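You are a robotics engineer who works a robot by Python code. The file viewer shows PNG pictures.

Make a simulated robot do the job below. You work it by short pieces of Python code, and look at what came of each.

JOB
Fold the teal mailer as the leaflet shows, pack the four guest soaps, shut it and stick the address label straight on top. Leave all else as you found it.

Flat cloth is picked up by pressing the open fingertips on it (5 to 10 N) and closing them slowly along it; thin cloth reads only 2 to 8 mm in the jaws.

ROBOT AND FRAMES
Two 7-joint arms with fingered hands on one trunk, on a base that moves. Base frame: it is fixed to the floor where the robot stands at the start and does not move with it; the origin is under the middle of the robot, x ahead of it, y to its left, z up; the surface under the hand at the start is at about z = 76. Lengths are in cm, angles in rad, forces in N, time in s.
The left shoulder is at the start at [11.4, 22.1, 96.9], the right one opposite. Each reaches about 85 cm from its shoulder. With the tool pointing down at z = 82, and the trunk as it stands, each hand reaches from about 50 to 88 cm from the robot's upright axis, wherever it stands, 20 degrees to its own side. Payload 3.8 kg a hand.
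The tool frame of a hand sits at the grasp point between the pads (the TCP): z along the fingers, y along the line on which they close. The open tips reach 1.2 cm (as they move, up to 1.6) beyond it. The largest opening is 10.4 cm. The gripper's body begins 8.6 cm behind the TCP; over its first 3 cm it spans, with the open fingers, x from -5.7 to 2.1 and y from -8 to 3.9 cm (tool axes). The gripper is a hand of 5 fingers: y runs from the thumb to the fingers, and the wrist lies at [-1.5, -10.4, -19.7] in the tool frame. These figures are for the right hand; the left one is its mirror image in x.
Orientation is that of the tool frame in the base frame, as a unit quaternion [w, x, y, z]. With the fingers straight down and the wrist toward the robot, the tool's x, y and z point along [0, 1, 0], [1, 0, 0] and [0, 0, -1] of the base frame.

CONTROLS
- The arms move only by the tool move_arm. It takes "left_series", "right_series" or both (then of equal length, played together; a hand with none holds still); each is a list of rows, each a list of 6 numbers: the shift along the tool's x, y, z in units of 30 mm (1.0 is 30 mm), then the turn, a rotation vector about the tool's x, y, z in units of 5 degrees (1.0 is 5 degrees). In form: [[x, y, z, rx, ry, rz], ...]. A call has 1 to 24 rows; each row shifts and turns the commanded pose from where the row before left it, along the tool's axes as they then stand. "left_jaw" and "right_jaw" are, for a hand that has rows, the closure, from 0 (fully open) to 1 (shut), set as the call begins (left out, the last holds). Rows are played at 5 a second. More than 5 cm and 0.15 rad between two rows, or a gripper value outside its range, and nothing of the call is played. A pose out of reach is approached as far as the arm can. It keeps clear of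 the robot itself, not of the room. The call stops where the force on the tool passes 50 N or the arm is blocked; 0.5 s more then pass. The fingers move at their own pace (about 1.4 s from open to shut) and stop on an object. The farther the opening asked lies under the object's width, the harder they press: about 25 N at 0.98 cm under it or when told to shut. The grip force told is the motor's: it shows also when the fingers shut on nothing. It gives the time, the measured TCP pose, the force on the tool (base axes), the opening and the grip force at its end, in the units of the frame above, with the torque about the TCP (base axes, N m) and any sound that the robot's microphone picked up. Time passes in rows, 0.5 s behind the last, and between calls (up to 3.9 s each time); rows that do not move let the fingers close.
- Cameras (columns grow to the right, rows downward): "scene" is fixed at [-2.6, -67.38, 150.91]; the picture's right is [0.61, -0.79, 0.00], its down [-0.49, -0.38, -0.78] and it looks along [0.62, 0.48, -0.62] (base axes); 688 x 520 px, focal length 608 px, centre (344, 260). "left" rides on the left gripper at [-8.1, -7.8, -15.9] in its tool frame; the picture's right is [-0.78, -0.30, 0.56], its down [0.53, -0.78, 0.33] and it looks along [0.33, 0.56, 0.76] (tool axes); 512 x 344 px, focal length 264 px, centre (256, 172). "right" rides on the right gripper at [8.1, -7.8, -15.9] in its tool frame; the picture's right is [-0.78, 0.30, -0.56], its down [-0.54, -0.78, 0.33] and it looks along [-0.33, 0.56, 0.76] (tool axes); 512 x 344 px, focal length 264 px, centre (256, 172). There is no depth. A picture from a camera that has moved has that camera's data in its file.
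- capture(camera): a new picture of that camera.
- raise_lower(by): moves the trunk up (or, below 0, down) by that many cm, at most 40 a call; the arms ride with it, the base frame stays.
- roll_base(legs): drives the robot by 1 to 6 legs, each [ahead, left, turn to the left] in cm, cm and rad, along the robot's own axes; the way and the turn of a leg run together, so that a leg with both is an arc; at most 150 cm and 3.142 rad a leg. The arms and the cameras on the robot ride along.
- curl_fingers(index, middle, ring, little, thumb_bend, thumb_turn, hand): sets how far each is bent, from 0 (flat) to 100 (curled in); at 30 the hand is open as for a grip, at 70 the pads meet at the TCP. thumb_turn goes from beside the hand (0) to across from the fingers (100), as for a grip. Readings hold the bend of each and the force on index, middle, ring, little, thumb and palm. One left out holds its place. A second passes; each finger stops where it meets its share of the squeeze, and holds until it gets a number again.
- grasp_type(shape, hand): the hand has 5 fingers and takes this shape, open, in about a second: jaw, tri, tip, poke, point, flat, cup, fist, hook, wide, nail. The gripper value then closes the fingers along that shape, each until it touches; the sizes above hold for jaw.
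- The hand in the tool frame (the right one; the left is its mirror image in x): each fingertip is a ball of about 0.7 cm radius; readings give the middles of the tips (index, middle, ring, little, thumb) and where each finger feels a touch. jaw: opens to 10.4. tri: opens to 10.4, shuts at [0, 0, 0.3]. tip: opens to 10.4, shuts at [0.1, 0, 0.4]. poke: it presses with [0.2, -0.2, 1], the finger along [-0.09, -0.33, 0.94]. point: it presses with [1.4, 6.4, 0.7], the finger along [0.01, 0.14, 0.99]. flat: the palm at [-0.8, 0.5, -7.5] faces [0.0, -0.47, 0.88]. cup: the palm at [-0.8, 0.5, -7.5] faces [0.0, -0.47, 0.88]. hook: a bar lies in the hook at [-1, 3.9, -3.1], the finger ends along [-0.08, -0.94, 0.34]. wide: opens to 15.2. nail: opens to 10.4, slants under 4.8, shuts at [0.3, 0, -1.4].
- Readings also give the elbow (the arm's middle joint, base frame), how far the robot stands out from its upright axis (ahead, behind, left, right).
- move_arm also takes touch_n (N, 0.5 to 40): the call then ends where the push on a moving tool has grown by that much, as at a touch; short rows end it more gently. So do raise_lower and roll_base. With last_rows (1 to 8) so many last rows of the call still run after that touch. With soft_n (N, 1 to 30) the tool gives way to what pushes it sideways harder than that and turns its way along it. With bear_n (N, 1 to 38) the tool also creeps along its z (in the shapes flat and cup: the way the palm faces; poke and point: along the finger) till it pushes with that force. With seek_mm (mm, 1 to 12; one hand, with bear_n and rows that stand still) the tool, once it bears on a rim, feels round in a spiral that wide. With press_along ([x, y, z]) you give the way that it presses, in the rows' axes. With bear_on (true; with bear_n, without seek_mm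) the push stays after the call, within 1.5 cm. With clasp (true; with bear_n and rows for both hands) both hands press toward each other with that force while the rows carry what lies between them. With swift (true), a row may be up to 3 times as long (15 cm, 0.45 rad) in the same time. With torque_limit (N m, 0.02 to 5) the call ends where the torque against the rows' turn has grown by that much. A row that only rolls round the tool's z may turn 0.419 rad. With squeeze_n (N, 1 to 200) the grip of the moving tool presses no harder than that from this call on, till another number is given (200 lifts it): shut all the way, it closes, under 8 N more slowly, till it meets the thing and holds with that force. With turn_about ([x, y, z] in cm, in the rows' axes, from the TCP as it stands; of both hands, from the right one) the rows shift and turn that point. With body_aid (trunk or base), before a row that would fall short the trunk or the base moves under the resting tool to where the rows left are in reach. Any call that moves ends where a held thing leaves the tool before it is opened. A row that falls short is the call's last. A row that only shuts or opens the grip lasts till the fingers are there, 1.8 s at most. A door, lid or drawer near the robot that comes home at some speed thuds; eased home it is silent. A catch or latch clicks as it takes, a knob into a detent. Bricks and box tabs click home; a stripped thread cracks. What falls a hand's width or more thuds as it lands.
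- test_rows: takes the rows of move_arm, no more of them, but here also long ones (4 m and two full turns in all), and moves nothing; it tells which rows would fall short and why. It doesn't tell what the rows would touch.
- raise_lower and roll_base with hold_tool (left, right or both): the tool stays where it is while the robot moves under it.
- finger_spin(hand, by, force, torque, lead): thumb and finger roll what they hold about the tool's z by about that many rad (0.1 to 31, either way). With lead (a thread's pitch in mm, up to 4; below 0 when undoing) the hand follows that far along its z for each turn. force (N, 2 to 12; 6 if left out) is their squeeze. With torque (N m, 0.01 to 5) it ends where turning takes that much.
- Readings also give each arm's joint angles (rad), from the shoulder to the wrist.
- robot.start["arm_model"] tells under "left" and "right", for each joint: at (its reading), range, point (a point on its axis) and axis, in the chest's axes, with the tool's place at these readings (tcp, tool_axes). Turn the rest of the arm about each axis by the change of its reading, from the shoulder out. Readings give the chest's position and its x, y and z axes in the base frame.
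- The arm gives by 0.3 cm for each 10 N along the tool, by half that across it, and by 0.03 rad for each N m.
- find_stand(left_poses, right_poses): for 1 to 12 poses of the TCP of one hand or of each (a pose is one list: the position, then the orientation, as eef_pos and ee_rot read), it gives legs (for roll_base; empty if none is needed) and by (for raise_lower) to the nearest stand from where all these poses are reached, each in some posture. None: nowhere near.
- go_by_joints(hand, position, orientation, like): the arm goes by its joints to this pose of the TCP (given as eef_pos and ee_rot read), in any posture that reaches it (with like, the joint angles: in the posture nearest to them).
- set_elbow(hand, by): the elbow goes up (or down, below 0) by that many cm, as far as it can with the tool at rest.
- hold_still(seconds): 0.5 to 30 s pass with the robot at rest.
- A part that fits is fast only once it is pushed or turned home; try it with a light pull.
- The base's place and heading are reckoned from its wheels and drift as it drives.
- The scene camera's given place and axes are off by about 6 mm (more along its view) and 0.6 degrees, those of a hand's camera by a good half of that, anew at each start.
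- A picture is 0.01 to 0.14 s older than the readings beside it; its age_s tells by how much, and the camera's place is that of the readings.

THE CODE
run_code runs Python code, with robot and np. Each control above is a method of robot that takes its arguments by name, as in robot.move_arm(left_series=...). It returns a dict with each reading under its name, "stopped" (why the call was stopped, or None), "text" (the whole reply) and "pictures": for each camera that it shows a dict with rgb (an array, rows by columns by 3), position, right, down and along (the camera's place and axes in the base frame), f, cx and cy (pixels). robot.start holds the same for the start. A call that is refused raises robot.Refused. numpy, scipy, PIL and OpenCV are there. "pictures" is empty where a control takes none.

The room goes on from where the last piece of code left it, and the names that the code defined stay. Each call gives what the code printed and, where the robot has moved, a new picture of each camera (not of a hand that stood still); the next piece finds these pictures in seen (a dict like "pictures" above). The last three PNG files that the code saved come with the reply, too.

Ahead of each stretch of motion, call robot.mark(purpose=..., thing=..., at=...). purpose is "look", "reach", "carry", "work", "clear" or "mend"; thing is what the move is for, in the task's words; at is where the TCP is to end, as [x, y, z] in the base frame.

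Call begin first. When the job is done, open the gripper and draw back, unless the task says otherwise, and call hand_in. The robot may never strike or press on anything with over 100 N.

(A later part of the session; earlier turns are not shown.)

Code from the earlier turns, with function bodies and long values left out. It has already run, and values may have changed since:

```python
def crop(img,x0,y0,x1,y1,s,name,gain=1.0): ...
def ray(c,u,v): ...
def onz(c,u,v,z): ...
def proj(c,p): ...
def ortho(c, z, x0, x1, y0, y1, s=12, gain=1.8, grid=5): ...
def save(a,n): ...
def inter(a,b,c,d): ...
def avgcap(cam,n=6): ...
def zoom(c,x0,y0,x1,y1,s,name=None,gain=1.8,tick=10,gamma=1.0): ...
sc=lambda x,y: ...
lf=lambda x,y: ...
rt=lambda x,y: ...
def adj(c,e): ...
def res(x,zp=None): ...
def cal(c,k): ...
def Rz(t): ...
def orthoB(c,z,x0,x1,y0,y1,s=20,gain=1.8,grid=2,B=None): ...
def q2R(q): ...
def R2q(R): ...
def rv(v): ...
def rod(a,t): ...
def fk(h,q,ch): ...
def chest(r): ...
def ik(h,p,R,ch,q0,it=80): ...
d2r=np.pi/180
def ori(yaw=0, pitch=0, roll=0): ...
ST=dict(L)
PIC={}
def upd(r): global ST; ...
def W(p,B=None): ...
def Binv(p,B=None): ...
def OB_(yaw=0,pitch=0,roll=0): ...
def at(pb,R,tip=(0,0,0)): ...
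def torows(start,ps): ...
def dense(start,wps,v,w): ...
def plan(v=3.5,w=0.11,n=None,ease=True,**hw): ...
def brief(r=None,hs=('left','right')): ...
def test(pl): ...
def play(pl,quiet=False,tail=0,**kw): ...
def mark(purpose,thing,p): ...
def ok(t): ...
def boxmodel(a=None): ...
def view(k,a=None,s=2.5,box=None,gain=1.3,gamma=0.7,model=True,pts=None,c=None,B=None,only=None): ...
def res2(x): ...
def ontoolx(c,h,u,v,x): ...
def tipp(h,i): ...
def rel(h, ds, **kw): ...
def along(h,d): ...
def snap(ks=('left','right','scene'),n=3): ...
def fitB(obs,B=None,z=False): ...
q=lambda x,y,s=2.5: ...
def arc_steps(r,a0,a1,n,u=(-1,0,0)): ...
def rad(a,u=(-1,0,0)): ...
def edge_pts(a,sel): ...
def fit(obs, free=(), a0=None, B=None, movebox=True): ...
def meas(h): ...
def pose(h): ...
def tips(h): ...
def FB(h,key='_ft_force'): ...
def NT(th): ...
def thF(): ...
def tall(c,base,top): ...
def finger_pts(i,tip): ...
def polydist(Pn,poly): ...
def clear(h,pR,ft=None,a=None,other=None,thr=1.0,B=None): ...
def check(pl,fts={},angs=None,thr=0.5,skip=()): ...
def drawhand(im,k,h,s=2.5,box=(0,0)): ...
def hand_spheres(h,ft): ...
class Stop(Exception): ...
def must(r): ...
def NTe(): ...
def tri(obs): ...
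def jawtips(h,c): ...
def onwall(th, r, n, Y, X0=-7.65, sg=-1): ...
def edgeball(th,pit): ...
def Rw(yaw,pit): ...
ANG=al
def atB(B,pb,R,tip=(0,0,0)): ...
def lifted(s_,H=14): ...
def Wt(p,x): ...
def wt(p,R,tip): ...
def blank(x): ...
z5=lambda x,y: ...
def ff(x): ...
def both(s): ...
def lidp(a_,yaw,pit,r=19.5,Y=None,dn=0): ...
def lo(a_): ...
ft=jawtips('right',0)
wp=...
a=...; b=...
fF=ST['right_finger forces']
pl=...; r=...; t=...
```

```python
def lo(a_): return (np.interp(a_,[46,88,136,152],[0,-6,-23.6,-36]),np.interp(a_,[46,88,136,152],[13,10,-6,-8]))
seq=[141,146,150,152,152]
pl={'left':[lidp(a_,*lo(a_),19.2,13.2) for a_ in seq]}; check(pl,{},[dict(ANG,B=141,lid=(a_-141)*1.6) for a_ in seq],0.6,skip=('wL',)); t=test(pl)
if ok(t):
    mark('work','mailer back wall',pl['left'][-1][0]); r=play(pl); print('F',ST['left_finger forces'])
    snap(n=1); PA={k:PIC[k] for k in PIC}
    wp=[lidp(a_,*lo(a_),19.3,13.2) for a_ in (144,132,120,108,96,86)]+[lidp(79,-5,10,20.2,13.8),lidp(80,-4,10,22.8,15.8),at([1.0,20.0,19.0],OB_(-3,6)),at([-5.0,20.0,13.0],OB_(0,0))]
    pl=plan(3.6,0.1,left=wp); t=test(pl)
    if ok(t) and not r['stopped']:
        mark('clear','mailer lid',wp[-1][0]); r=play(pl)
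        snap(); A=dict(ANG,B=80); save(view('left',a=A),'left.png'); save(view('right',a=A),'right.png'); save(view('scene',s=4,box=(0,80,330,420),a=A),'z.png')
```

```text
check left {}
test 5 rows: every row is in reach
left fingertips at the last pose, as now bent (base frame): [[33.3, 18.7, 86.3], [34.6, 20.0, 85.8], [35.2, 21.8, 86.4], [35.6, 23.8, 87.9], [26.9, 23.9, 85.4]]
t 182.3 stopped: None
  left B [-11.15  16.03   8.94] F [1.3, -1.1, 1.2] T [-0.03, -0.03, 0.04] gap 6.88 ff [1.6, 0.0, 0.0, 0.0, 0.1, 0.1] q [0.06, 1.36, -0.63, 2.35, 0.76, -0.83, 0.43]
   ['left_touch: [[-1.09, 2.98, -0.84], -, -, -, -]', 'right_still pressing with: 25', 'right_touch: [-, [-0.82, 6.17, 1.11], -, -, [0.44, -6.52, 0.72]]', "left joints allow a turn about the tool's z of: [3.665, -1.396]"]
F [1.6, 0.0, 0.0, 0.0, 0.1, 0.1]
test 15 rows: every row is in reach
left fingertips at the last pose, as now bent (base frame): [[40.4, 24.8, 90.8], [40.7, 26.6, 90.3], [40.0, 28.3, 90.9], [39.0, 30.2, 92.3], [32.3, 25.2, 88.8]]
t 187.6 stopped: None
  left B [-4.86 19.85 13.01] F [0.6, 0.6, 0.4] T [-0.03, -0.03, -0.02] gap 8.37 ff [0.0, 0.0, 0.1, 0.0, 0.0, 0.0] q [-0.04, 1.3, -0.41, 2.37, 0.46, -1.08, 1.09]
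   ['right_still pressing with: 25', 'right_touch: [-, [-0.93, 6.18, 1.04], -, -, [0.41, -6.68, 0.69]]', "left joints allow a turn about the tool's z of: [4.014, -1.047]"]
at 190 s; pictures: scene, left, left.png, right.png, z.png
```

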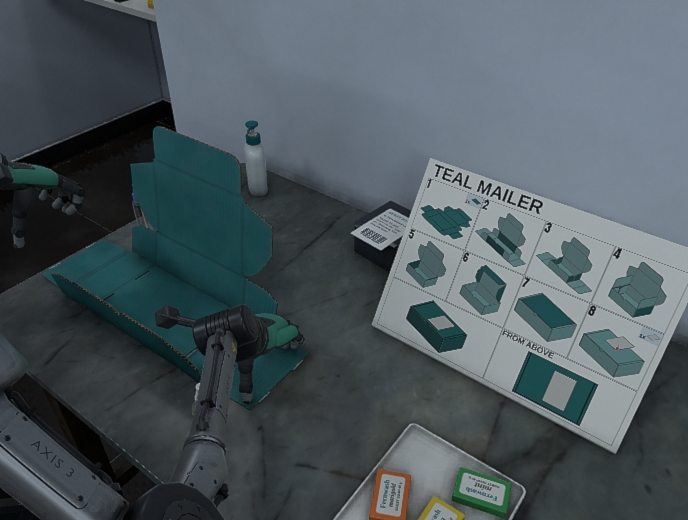

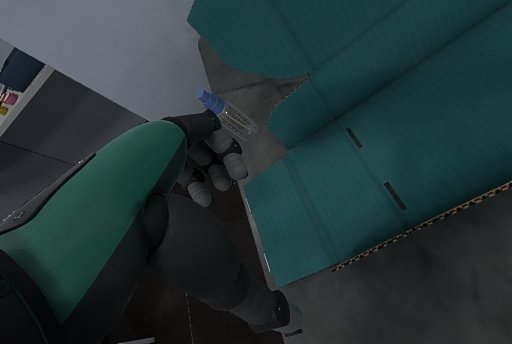

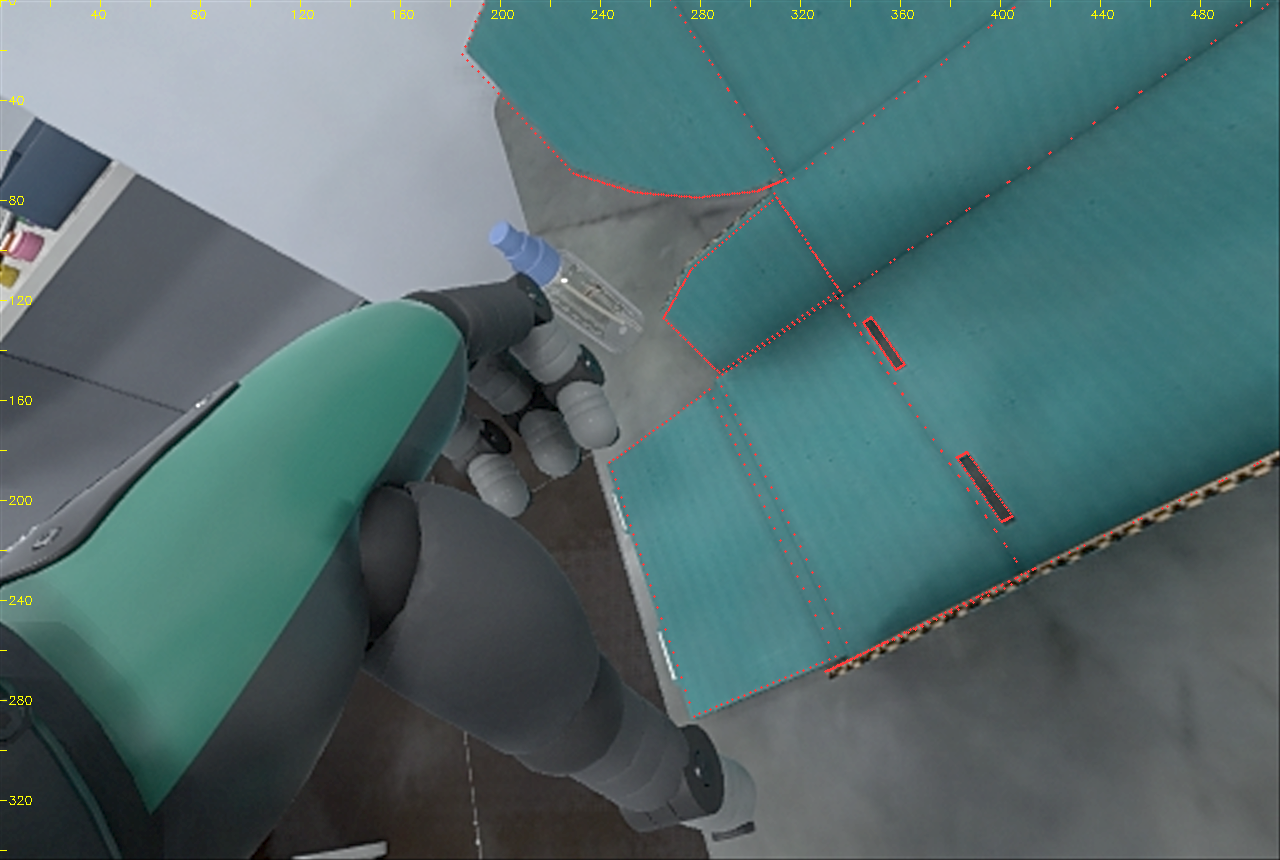

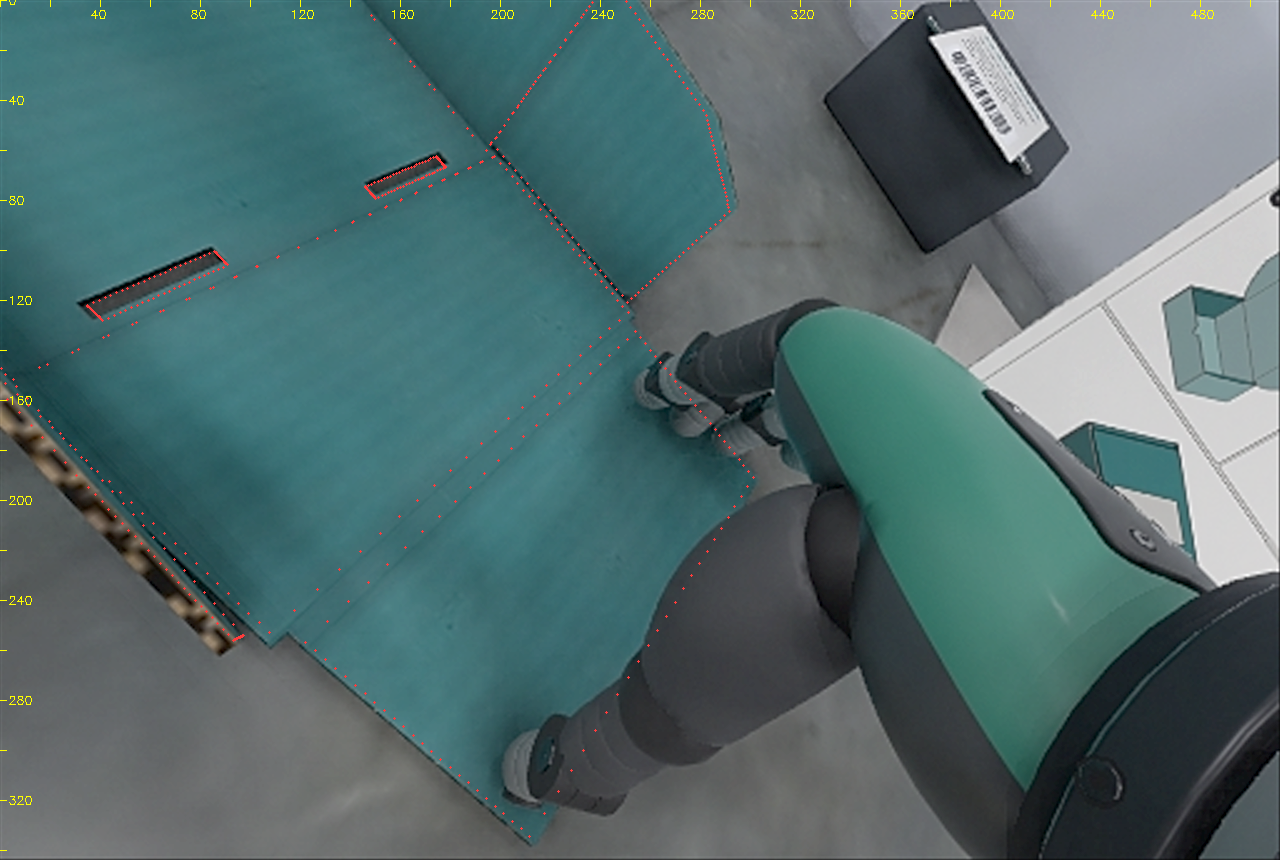

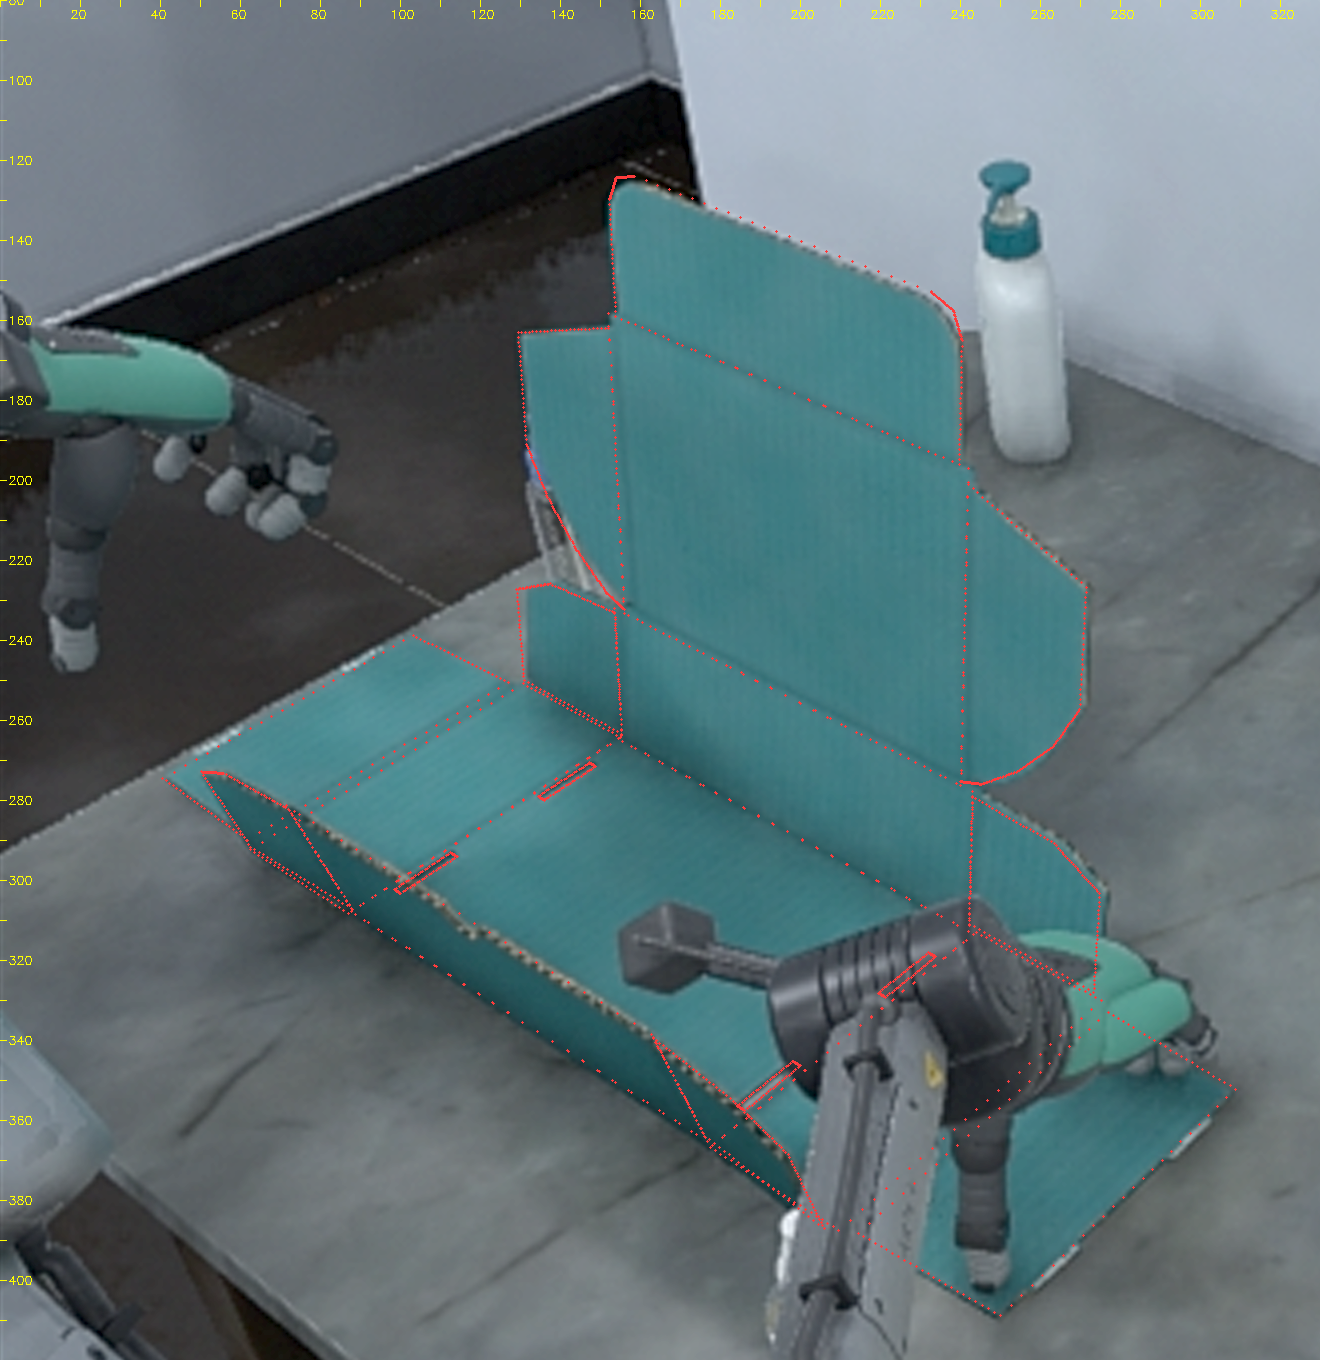

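```python
ANG.update(B=80,F=79)
def panelT(n,a=None):
    # frame of a panel: maps flat blank coordinates (X,Y,Z) to the box frame
    a=dict(ANG if a is None else a); g=lambda k:a.get(k,0)*d2r
    def hinge(pt,ax,ang):
        R=rv(np.array(ax,float)*ang); pt=np.array(pt,float); M=np.eye(4); M[:3,:3]=R; M[:3,3]=pt-R@pt; return M
    F=hinge([-7.65,0,0],[0,1,0],g('F')); Bk=hinge([7.65,0,0],[0,-1,0],g('B')); Ld=Bk@hinge([15,0,0],[0,-1,0],g('lid'))
    if n=='F': return F
    if n=='B': return Bk
    if n=='lid': return Ld
    if n=='tuck': return Ld@hinge([30,0,0],[0,-1,0],g('tuck'))
    s=1 if n[-1]=='L' else -1; S=n[-1]
    if n[0]=='e': return (F if n[1]=='F' else Bk)@hinge([0,11.5*s,0],[s,0,0],g(n))
    if n[0]=='w': return Ld@hinge([0,10.8*s,0],[s,0,0],g(n))
    O=hinge([0,11.8*s,0],[s,0,0],g('o'+S))
    if n[0]=='o': return O
    Sp=O@hinge([0,19.1*s,0],[s,0,0],g('s'+S))
    if n[0]=='s': return Sp
    return Sp@hinge([0,19.8*s,0],[s,0,0],g('i'+S))
def onp(n,p,a=None): return (panelT(n,a)@np.r_[p,1])[:3]
def pushpose(h,n,a,pflat,R,tip,ft,groups,gap=0.0,sg=-1):
    # hand comes along the panel's normal (from its outer side if sg<0) until one of the groups touches it
    T_=panelT(n,a); poly=boxmodel(a)[n]; Pn,rr,nm=hand_spheres(h,ft); m=np.array([x.startswith(groups) for x in nm])
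    for d in np.arange(4.0,0,-0.02):
        p=at((T_@np.r_[pflat[0],pflat[1],sg*d,1])[:3],R,tip); Pb=Binv(Pn[m]@R.T+p[0])
        if (polydist(Pb,poly)-rr[m]).min()<=(0.18 if sg<0 else 0)+gap: return p
    return p
def earplan(h,CL=0.45):
    s=1 if h=='left' else -1; S='L' if s>0 else 'R'; ft=jawtips(h,CL); th_,ix=ft[4],ft[0]; F_,B_='eF'+S,'eB'+S; wp=[];an=[]
    def add(p,**k): wp.append(p); an.append(dict(ANG,**k))
    fp=lambda e,gap=0,r=5.6:pushpose(h,F_,dict(ANG,**{F_:e}),(-7.65-4.2,s*(11.5+r)),OB_(-s*np.interp(e,[0,140],[8,0]),0),th_,ft,('th',),gap)
    p=fp(0,0.9); add((p[0]+[-0.3,0,4.2],p[1])); add(p)
    for e in (8,30,55,80,105,125,139): add(fp(e),**{F_:e})
    k1=len(wp)
    for e in (120,98): add(fp(e),**{F_:e})
    add(fp(80,0.9,6.2),**{F_:80})
    add(at([8.2,s*19.9,4.4],OB_(0,0),ix),**{F_:80})
    add(at([10.0,s*19.8,4.2],OB_(0,0),ix),**{F_:80})
    bp=lambda e,gap=0,r=5.8:pushpose(h,B_,dict(ANG,**{B_:e}),(7.65+4.0,s*(11.5+r)),OB_(-s*np.interp(e,[0,60,140],[0,4,22]),0),ix,ft,('f',),gap)
    add(bp(0,0.5),**{F_:80})
    for e in (10,30,55,80,105,125,139): add(bp(e),**{F_:80,B_:e})
    k2=len(wp)
    for e in (120,98): add(bp(e),**{F_:80,B_:e})
    add(bp(80,1.2,6.0),**{F_:80,B_:80})
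    return wp,an,ft,k1,k2
wp,an,ft,k1,k2=earplan('left')
for p,a_ in zip(wp,an): print(np.round(Binv(p[0]),1),a_.get('eFL'),a_.get('eBL'),clear('left',p,ft,a_,thr=0.8))
ch=chest(ST); print([round(ik('left',*p,ch,ST['left_joint angles'])[2],2) for p in wp])
```

```text
[-7.  16.6  8.2] -1.0745962725407676 None {}
[-6.7 16.6  4. ] -1.0745962725407676 None {}
[-5.  16.7  4.3] 8 None {'tht-eFL': 0.1, 'th-eFL': 0.2}
[-2.9 16.4  4.7] 30 None {'tht-eFL': 0.1, 'th-eFL': 0.2}
[-0.9 15.2  5.1] 55 None {'tht-eFL': 0.1, 'th-eFL': 0.2}
[ 0.4 13.3  5.4] 80 None {'th-eFL': 0.1, 'tht-eFL': 0.2}
[ 0.8 11.1  5.5] 105 None {'th-eFL': 0.1, 'tht-eFL': 0.3}
[0.4 9.4 5.4] 125 None {'th-eFL': 0.1, 'tht-eFL': 0.4}
[-0.2  8.2  5.3] 139 None {'th-eFL': 0.1, 'tht-eFL': 0.4}
[0.6 9.8 5.4] 120 None {'th-eFL': 0.1, 'tht-eFL': 0.3}
[ 0.8 11.7  5.5] 98 None {'th-eFL': 0.1, 'tht-eFL': 0.3}
[ 0.8 14.3  5.5] 80 None {}
[ 4.7 20.5  4.8] 80 None {'f0t-eBL': 0.2, 'f0-eBL': 0.4}
[ 6.5 20.4  4.6] 80 None {}
[ 6.2 17.9  4.1] 80 None {'palm-wL': 0.2, 'f0-wL': 0.4, 'f1t-eBL': 0.6, 'f0t-eBL': 0.6}
[ 4.7 18.   4.4] 80 10 {'f0t-eBL': 0.1, 'f0-eBL': 0.4, 'f1t-eBL': 0.5}
[ 2.7 17.7  4.7] 80 30 {'f0t-eBL': 0.1, 'f0-eBL': 0.3}
[ 0.7 16.4  5.1] 80 55 {'f0-eBL': 0.1, 'f0t-eBL': 0.1}
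[-0.5 14.7  5.3] 80 80 {'f0-eBL': 0.1, 'f0t-eBL': 0.3}
[-0.8 12.8  5.4] 80 105 {'f0-eBL': 0.1, 'f0t-eBL': 0.4, 'tht-eFL': 0.5, 'th-eFL': 0.6}
[-0.4 11.1  5.3] 80 125 {'th-eFL': -0.8, 'tht-eFL': -0.8, 'f0-eBL': 0.1, 'f0t-eBL': 0.5}
[ 0.4 10.   5.2] 80 139 {'th-eFL': -0.2, 'tht-eFL': 0.1, 'f0-eBL': 0.1, 'f1-eBL': 0.5, 'f0t-eBL': 0.5}
[-0.5 11.5  5.3] 80 120 {'tht-eFL': -0.6, 'th-eFL': -0.4, 'f0-eBL': 0.1, 'f0t-eBL': 0.4}
[-0.8 13.3  5.4] 80 98 {'f0-eBL': 0.1, 'f0t-eBL': 0.4}
[-0.5 16.   5.3] 80 80 {}
[np.float64(0.19), np.float64(0.3), np.float64(0.34), np.float64(0.39), np.float64(0.43), np.float64(0.47), np.float64(0.49), np.float64(0.49), np.float64(0.48), np.float64(0.49), np.float64(0.48), np.float64(0.48), np.float64(0.63), np.float64(0.7), np.float64(0.69), np.float64(0.64), np.float64(0.56), np.float64(0.48), np.float64(0.45), np.float64(0.45), np.float64(0.47), np.float64(0.51), np.float64(0.47), np.float64(0.44), np.float64(0.45)]
at 190 s; pictures: none, as the robot has not moved
```

```python
def earplan(h,CL=0.45):
    s=1 if h=='left' else -1; S='L' if s>0 else 'R'; ft=jawtips(h,CL); th_,ix=ft[4],ft[0]; F_,B_='eF'+S,'eB'+S; wp=[];an=[]
    def add(p,**k): wp.append(p); an.append(dict(ANG,**k))
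    fp=lambda e,gap=0,r=5.6:pushpose(h,F_,dict(ANG,**{F_:e}),(-7.65-4.2,s*(11.5+r)),OB_(-s*np.interp(e,[0,140],[8,0]),0),th_,ft,('th',),gap)
    p=fp(ANG.get(F_,0),1.0); add((p[0]+[-0.3,0,4.2],p[1])); add(p)
    for e in (8,30,55,80,105,125,139): add(fp(e),**{F_:e})
    k1=len(wp)
    for e in (120,98): add(fp(e),**{F_:e})
    add(fp(80,0.9,6.2),**{F_:80})
    add(at([7.6,s*20.3,4.4],OB_(0,0,-s*7),ix),**{F_:80})
    add(at([10.0,s*20.0,4.2],OB_(0,0,-s*8),ix),**{F_:80})
    bp=lambda e,gap=0,r=5.8:pushpose(h,B_,dict(ANG,**{B_:e}),(7.65+4.0,s*(11.5+r)),OB_(-s*np.interp(e,[0,60,140],[0,5,24]),0,-s*np.interp(e,[0,90],[8,0])),ix,ft,('f',),gap)
    add(bp(0,0.5,6.0),**{F_:80})
    for e in (10,30,55,80,105,125,139): add(bp(e),**{F_:80,B_:e})
    k2=len(wp)
    for e in (120,98): add(bp(e),**{F_:80,B_:e})
    add(bp(80,1.4,6.0),**{F_:80,B_:80})
    return wp,an,ft,k1,k2
wp,an,ft,k1,k2=earplan('left')
print([clear('left',p,ft,a_,thr=0.6) for p,a_ in list(zip(wp,an))[11:16]])
mark('reach','front left ear',wp[1][0]); r=upd(robot.grasp_type(shape='jaw',hand='left'))
pl=plan(2.0,0.1,left=wp[:2]); pl['left']=[pose('left')]+pl['left']
must(play(pl,left_jaw=0.45)); print(ST['left_fingertips'])
mark('work','front left ear',wp[k1-1][0]); pl=plan(2.0,0.1,left=wp[2:k1]); must(play(pl))
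snap(('left',),1); save(view('left',a=an[k1-1]),'a.png')
mark('reach','back left ear',wp[k1+5][0]); pl=plan(2.4,0.1,left=wp[k1:k1+6]); must(play(pl))
snap(('left',),1); save(view('left',a=an[k1+5]),'b.png')
```

```text
[{}, {}, {}, {'f0t-eBL': 0.6}, {'f0t-eBL': 0.1, 'f0-eBL': 0.5, 'f1t-eBL': 0.5}]
t 194.4 stopped: None
  left B [-7.06 16.69  3.95] F [-0.1, -0.1, 0.0] T [-0.02, -0.01, -0.02] gap 5.71 ff [0.0, 0.1, 0.0, 0.0, 0.0, 0.0] q [-0.07, 1.11, -0.61, 2.22, 0.19, -0.92, 0.99]
   ['right_still pressing with: 25', 'right_touch: [-, [-0.87, 6.21, 1.0], -, -, [0.36, -6.56, 0.78]]', "left joints allow a turn about the tool's z of: [4.014, -1.92]"]
[[-0.56, 3.63, 0.43], [1.13, 3.53, 0.44], [2.67, 3.64, -0.06], [4.21, 3.75, -1.25], [-0.04, -3.56, 0.27]]
t 196.8 stopped: None
  left B [-0.02  8.4   5.27] F [0.5, 0.9, 0.0] T [0.01, 0.05, -0.05] gap 5.75 ff [0.0, 0.0, 0.0, 0.1, 0.7, 0.0] q [0.23, 0.67, -0.74, 2.03, 0.1, -1.25, 0.94]
   ['left_touch: [-, -, -, -, [-0.69, -4.77, -1.64]]', 'right_still pressing with: 25', 'right_touch: [-, [-0.85, 6.18, 1.11], -, -, [0.41, -6.59, 0.69]]', "left joints allow a turn about the tool's z of: [4.014, -1.571]"]
t 200.1 stopped: None
  left B [ 6.05 18.06  3.75] F [-0.2, 0.2, 0.3] T [0.01, 0.04, 0.01] gap 5.67 ff [0.0, 0.1, 0.0, 0.0, 0.0, 0.0] q [0.26, 0.86, -0.6, 1.8, 0.51, -0.88, 0.76]
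   ['right_still pressing with: 25', 'right_touch: [-, [-0.96, 6.24, 1.02], -, -, [0.36, -6.62, 0.67]]', "left joints allow a turn about the tool's z of: [3.142, -3.316]"]
at 200 s; pictures: scene, left, a.png, b.png
```

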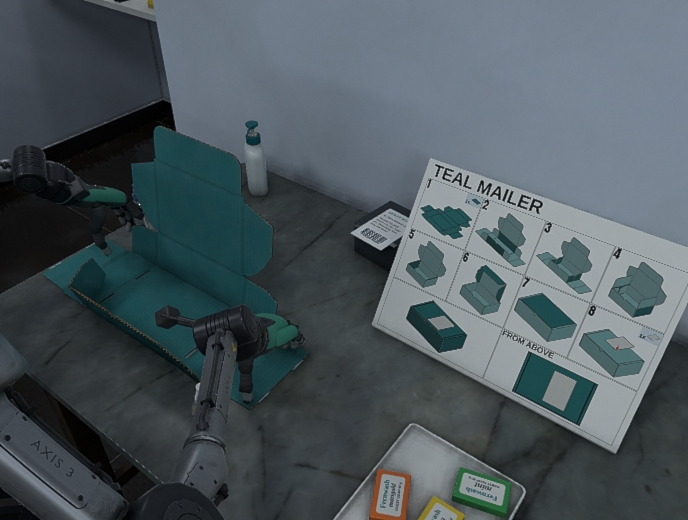

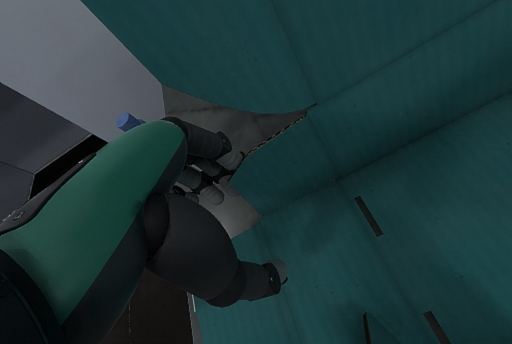

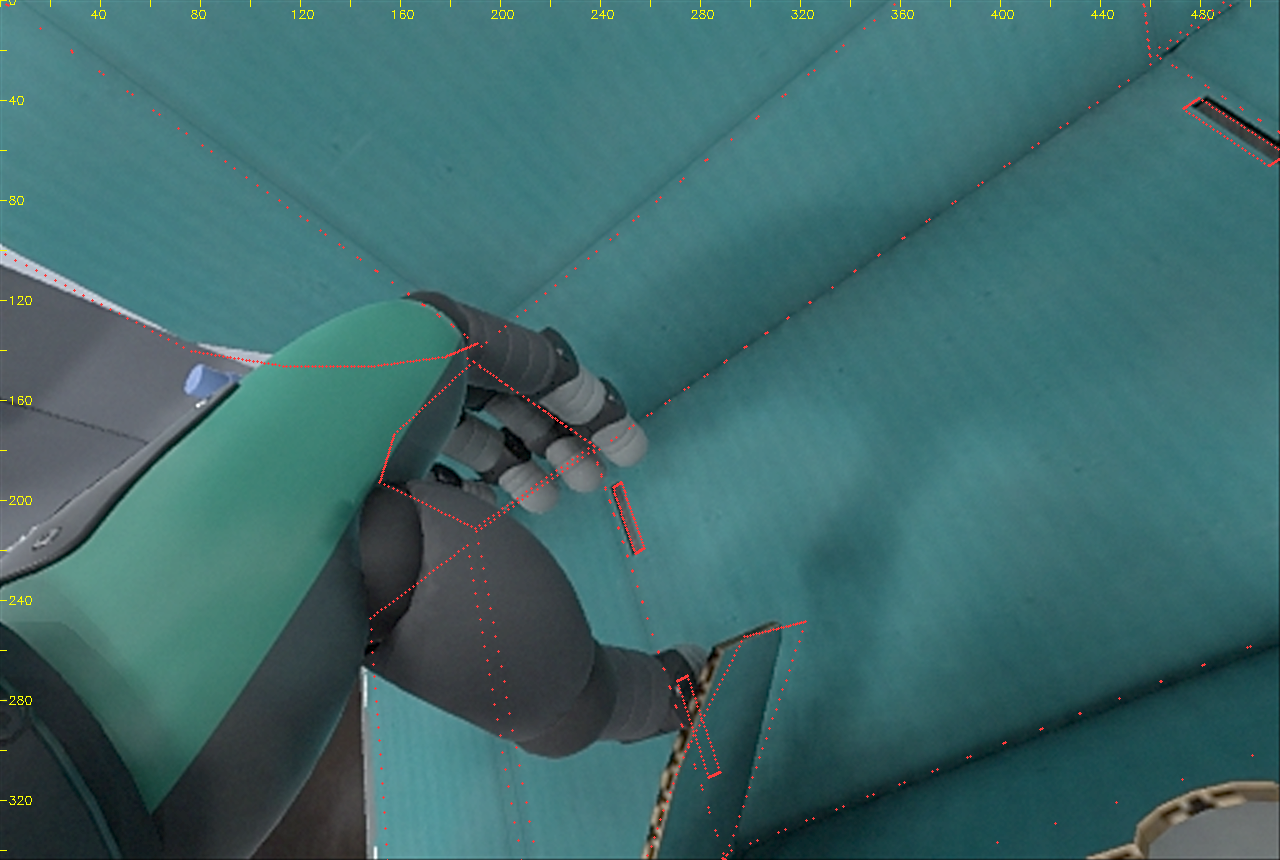

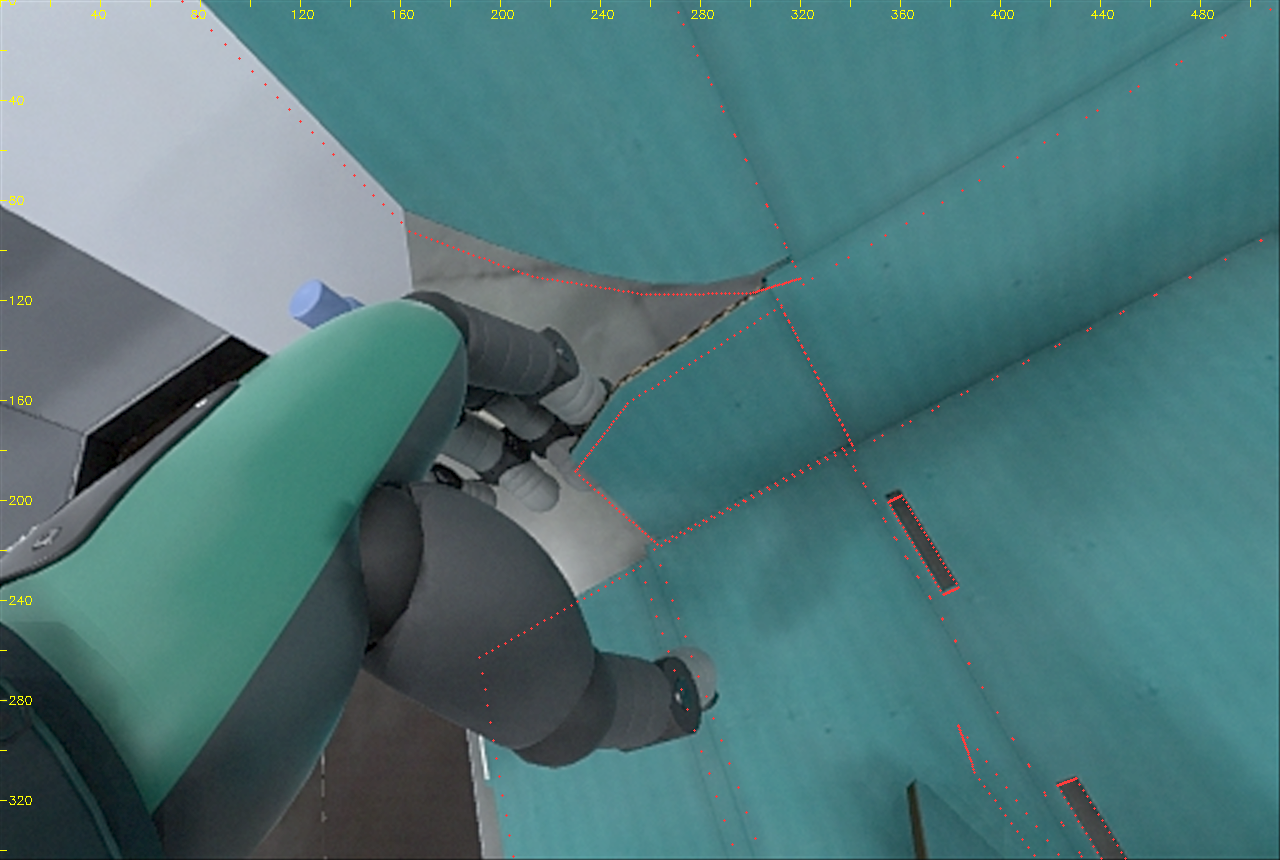

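```python
snap(); ANG['eFL']=75
save(view('scene',s=8,box=(30,200,180,330)),'z.png'); save(view('left',s=2.5),'b.png')
```

```text
at 205 s; pictures: z.png, b.png
```

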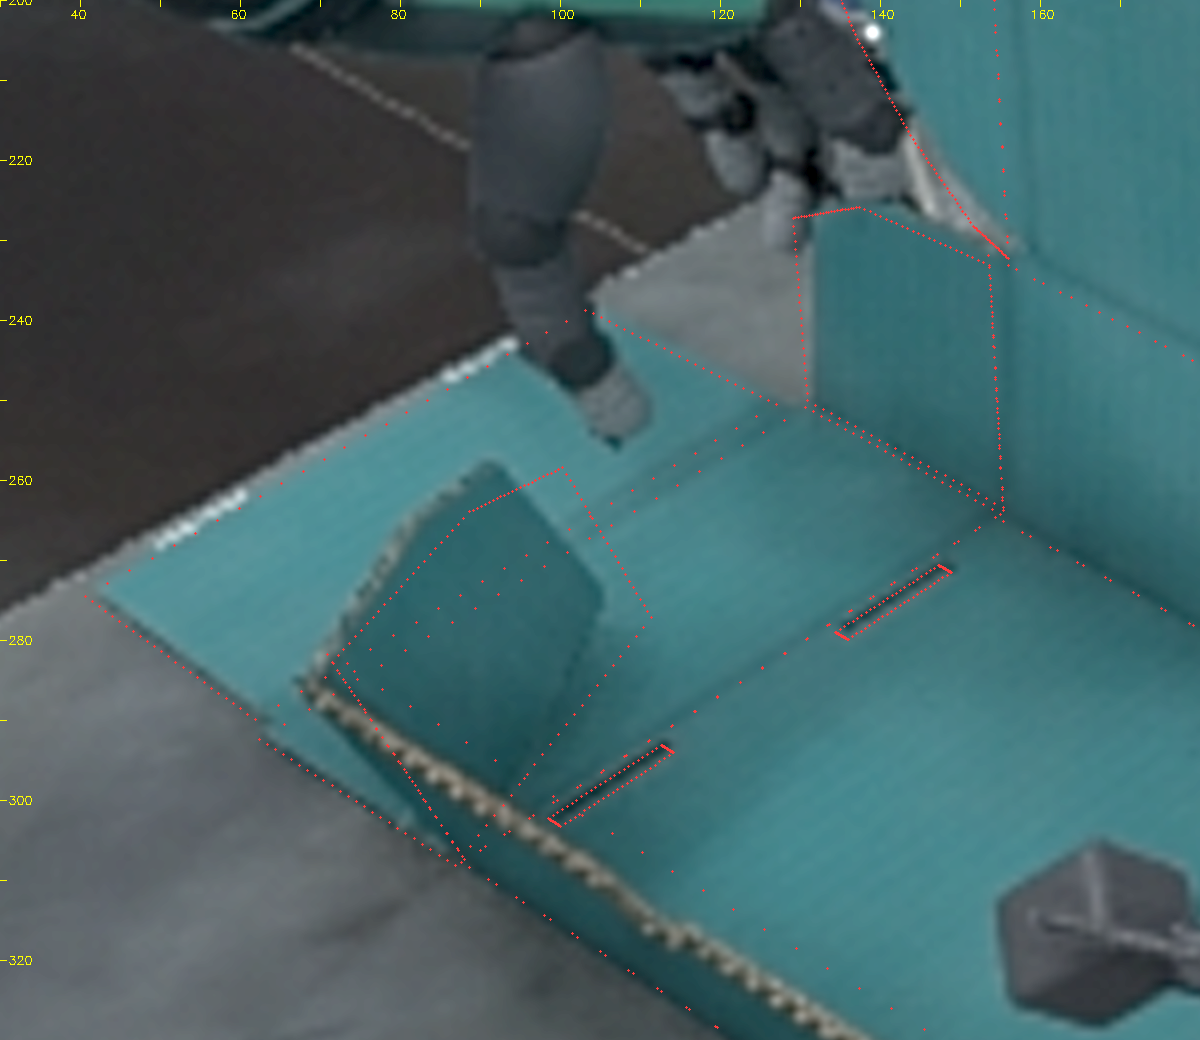

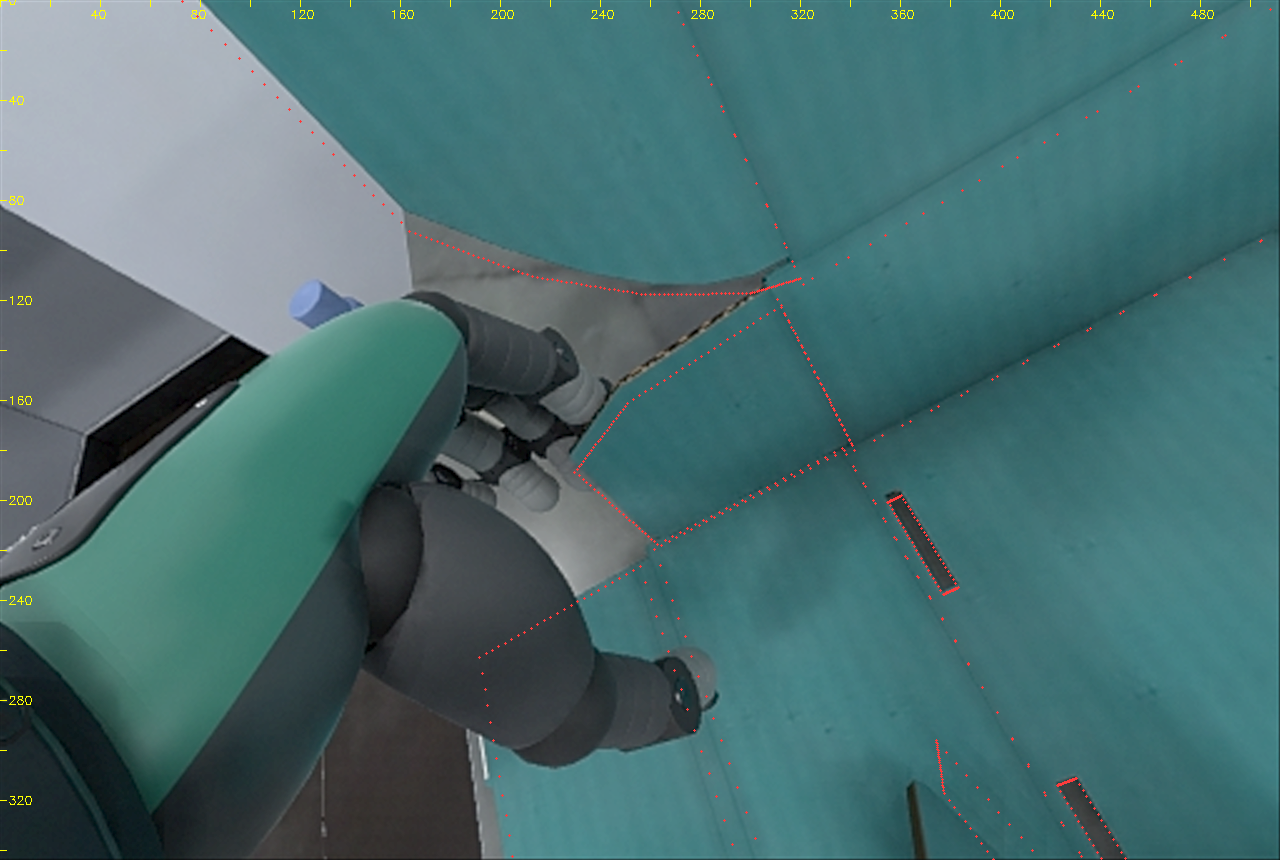

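```python
z8=lambda x,y:(30+x/8,200+y/8)
o=[('scene','eFL',2,z8(492,460)),('scene','eFL',1,z8(604,596)),('scene','F',2,z8(298,682)),('scene','F',(1,2),z8(850,1030)),('scene','eBL',2,z8(815,215)),('left','eFL',1,q(913,782)),('left','lid',3,q(790,259)),('left','eBL',3,q(612,388)),('left','slotL1','c',q(922,543)),('left','base',2,q(852,446)),('left','wL',4,q(203,0))][:-1]
b,a=fit(o,free=('F','B','eFL'),movebox=False)
save(view('scene',s=4,box=(0,80,330,420),a=a),'z.png')
```

```text
box [42.37  5.68 76.28] 0.022 {'F': np.float64(72.4), 'B': np.float64(72.9), 'eFL': np.float64(67.8)} res [-0.2 -0.2 -0.4 -0.5 -0.3  0.   0.4  0.1 -0.6 -1.  -1.8 -0.1  2.7  4.1 -1.8 -0.4 -0.2 -2.5  3.2]
at 205 s; pictures: z.png
```

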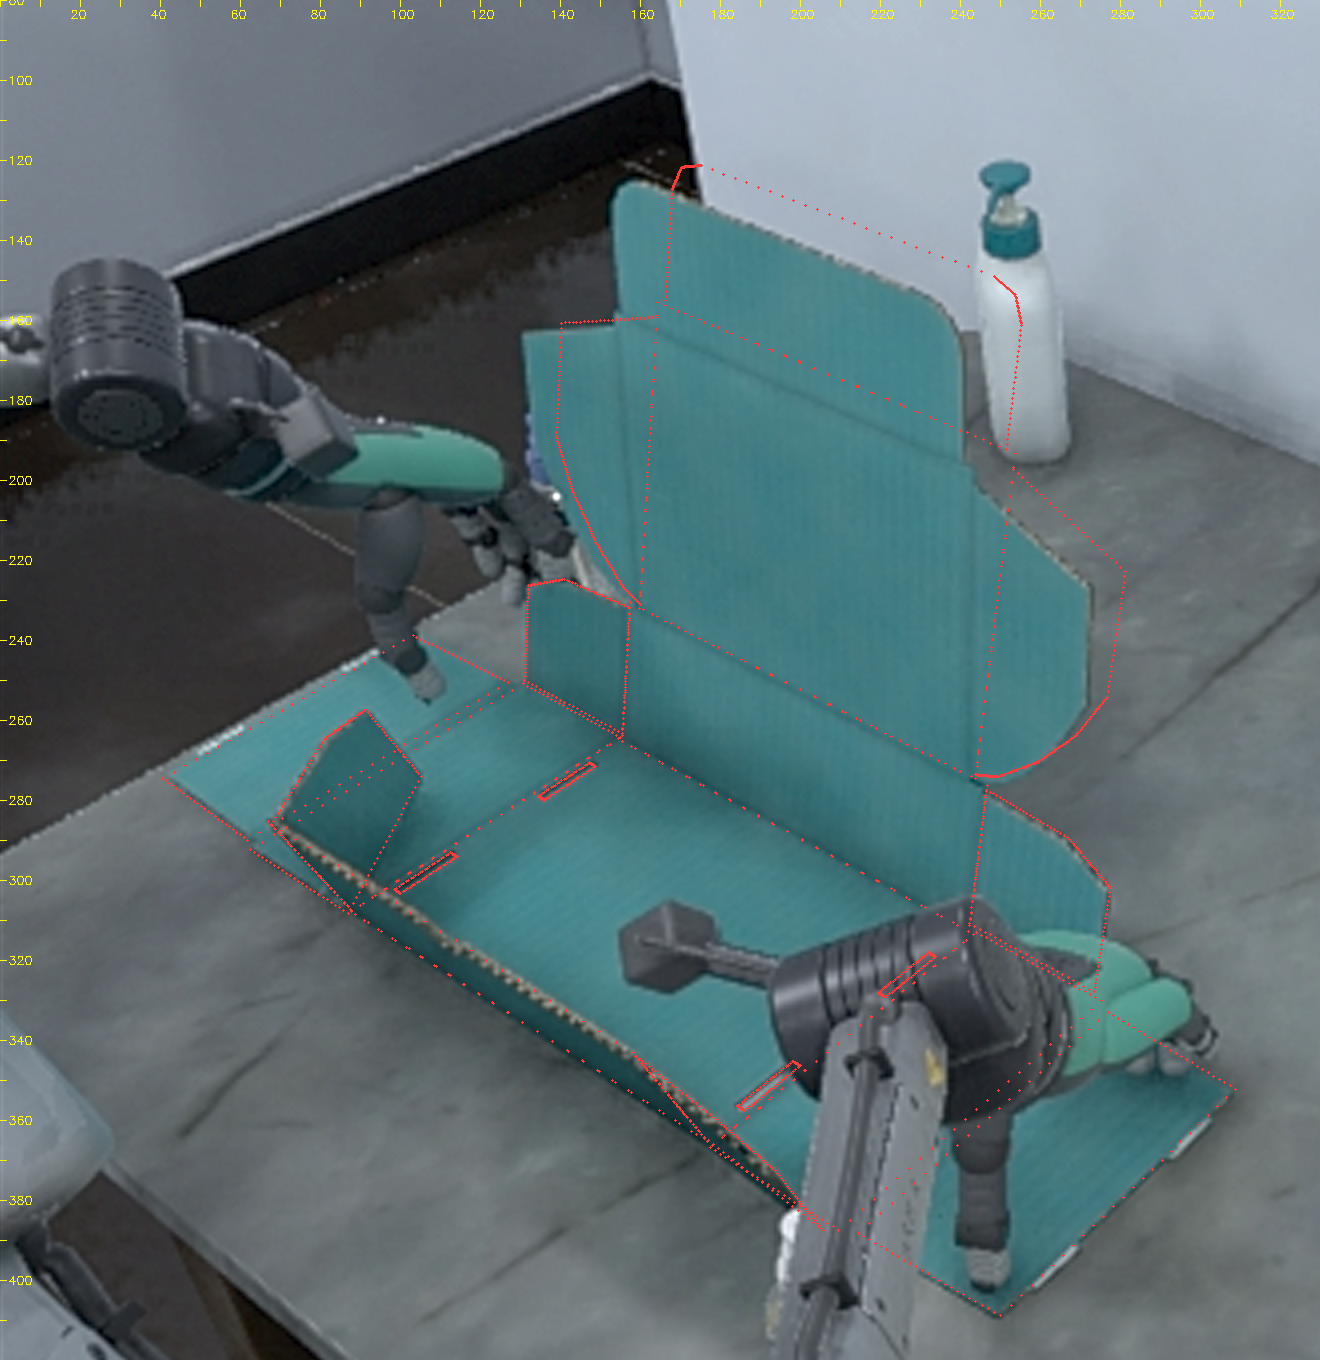

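```python
ANG.update(F=72.5,B=74,lid=9,eFL=68)
def backear(h,ft,emax=143):
    s=1 if h=='left' else -1; B_='eB'+('L' if s>0 else 'R'); ix=ft[0]
    return lambda e,gap=0,r=5.9:pushpose(h,B_,dict(ANG,**{B_:e}),(7.65+np.interp(e,[0,90],[3.8,2.6]),s*(11.5+r)),OB_(-s*np.interp(e,[0,60,140],[0,5,26]),0,-s*np.interp(e,[0,140],[8,16])),ix,ft,('f',),gap)
ft=np.array(ST['left_fingertips']); bp=backear('left',ft)
es=(12,32,55,80,105,125,142); wp=[bp(e) for e in es]
for p,e in zip(wp,es): print(e,np.round(Binv(p[0]),1),clear('left',p,ft,dict(ANG,eBL=e),thr=0.8))
pl=plan(2.0,0.1,left=wp); t=test(pl)
if ok(t):
    mark('work','back left ear',wp[-1][0]); must(play(pl))
    snap(('left',),1); save(view('left',a=dict(ANG,eBL=142,eFL=100)),'a.png')
```

```text
12 [ 4.7 18.1  3.9] {'f0t-eBL': 0.1, 'f0-eBL': 0.2, 'f1t-eBL': 0.5}
32 [ 2.7 17.8  4.2] {'f0t-eBL': 0.1, 'f0-eBL': 0.2}
55 [ 0.8 16.5  4.5] {'f0t-eBL': 0.1, 'f0-eBL': 0.2}
80 [-0.5 14.7  4.5] {'f0t-eBL': 0.1, 'f0-eBL': 0.2}
105 [-0.6 12.6  4.4] {'tht-eFL': -0.6, 'th-eFL': -0.3, 'f0-eBL': 0.1, 'f0t-eBL': 0.2}
125 [-0.  11.   4.3] {'th-eFL': -0.6, 'tht-eFL': -0.0, 'f0-eBL': 0.1, 'f0t-eBL': 0.3}
142 [1.  9.8 4. ] {'f0-eBL': 0.1, 'f1-eBL': 0.3, 'f0t-eBL': 0.3, 'f1t-eBL': 0.6, 'f2-eBL': 0.6, 'th-eFL': 0.7}
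test 8 rows: every row is in reach
left fingertips at the last pose, as now bent (base frame): [[46.1, 13.3, 80.3], [46.8, 14.8, 79.8], [47.5, 16.3, 79.8], [48.4, 17.8, 80.5], [39.8, 16.8, 80.2]]
t 208.8 stopped: None
  left B [0.87 9.72 4.48] F [-0.4, 2.0, 1.0] T [-0.03, -0.03, 0.02] gap 5.86 ff [0.0, 0.7, 0.1, 0.0, 0.3, 0.0] q [0.35, 0.92, -0.77, 1.83, 0.97, -0.72, 0.27]
   ['left_touch: [-, [0.92, 5.49, -0.5], -, -, -]', 'right_still pressing with: 25', 'right_touch: [-, [-0.9, 6.16, 1.14], -, -, [0.41, -6.56, 0.68]]', "left joints allow a turn about the tool's z of: [2.967, -1.92]"]
at 209 s; pictures: scene, left, a.png
```

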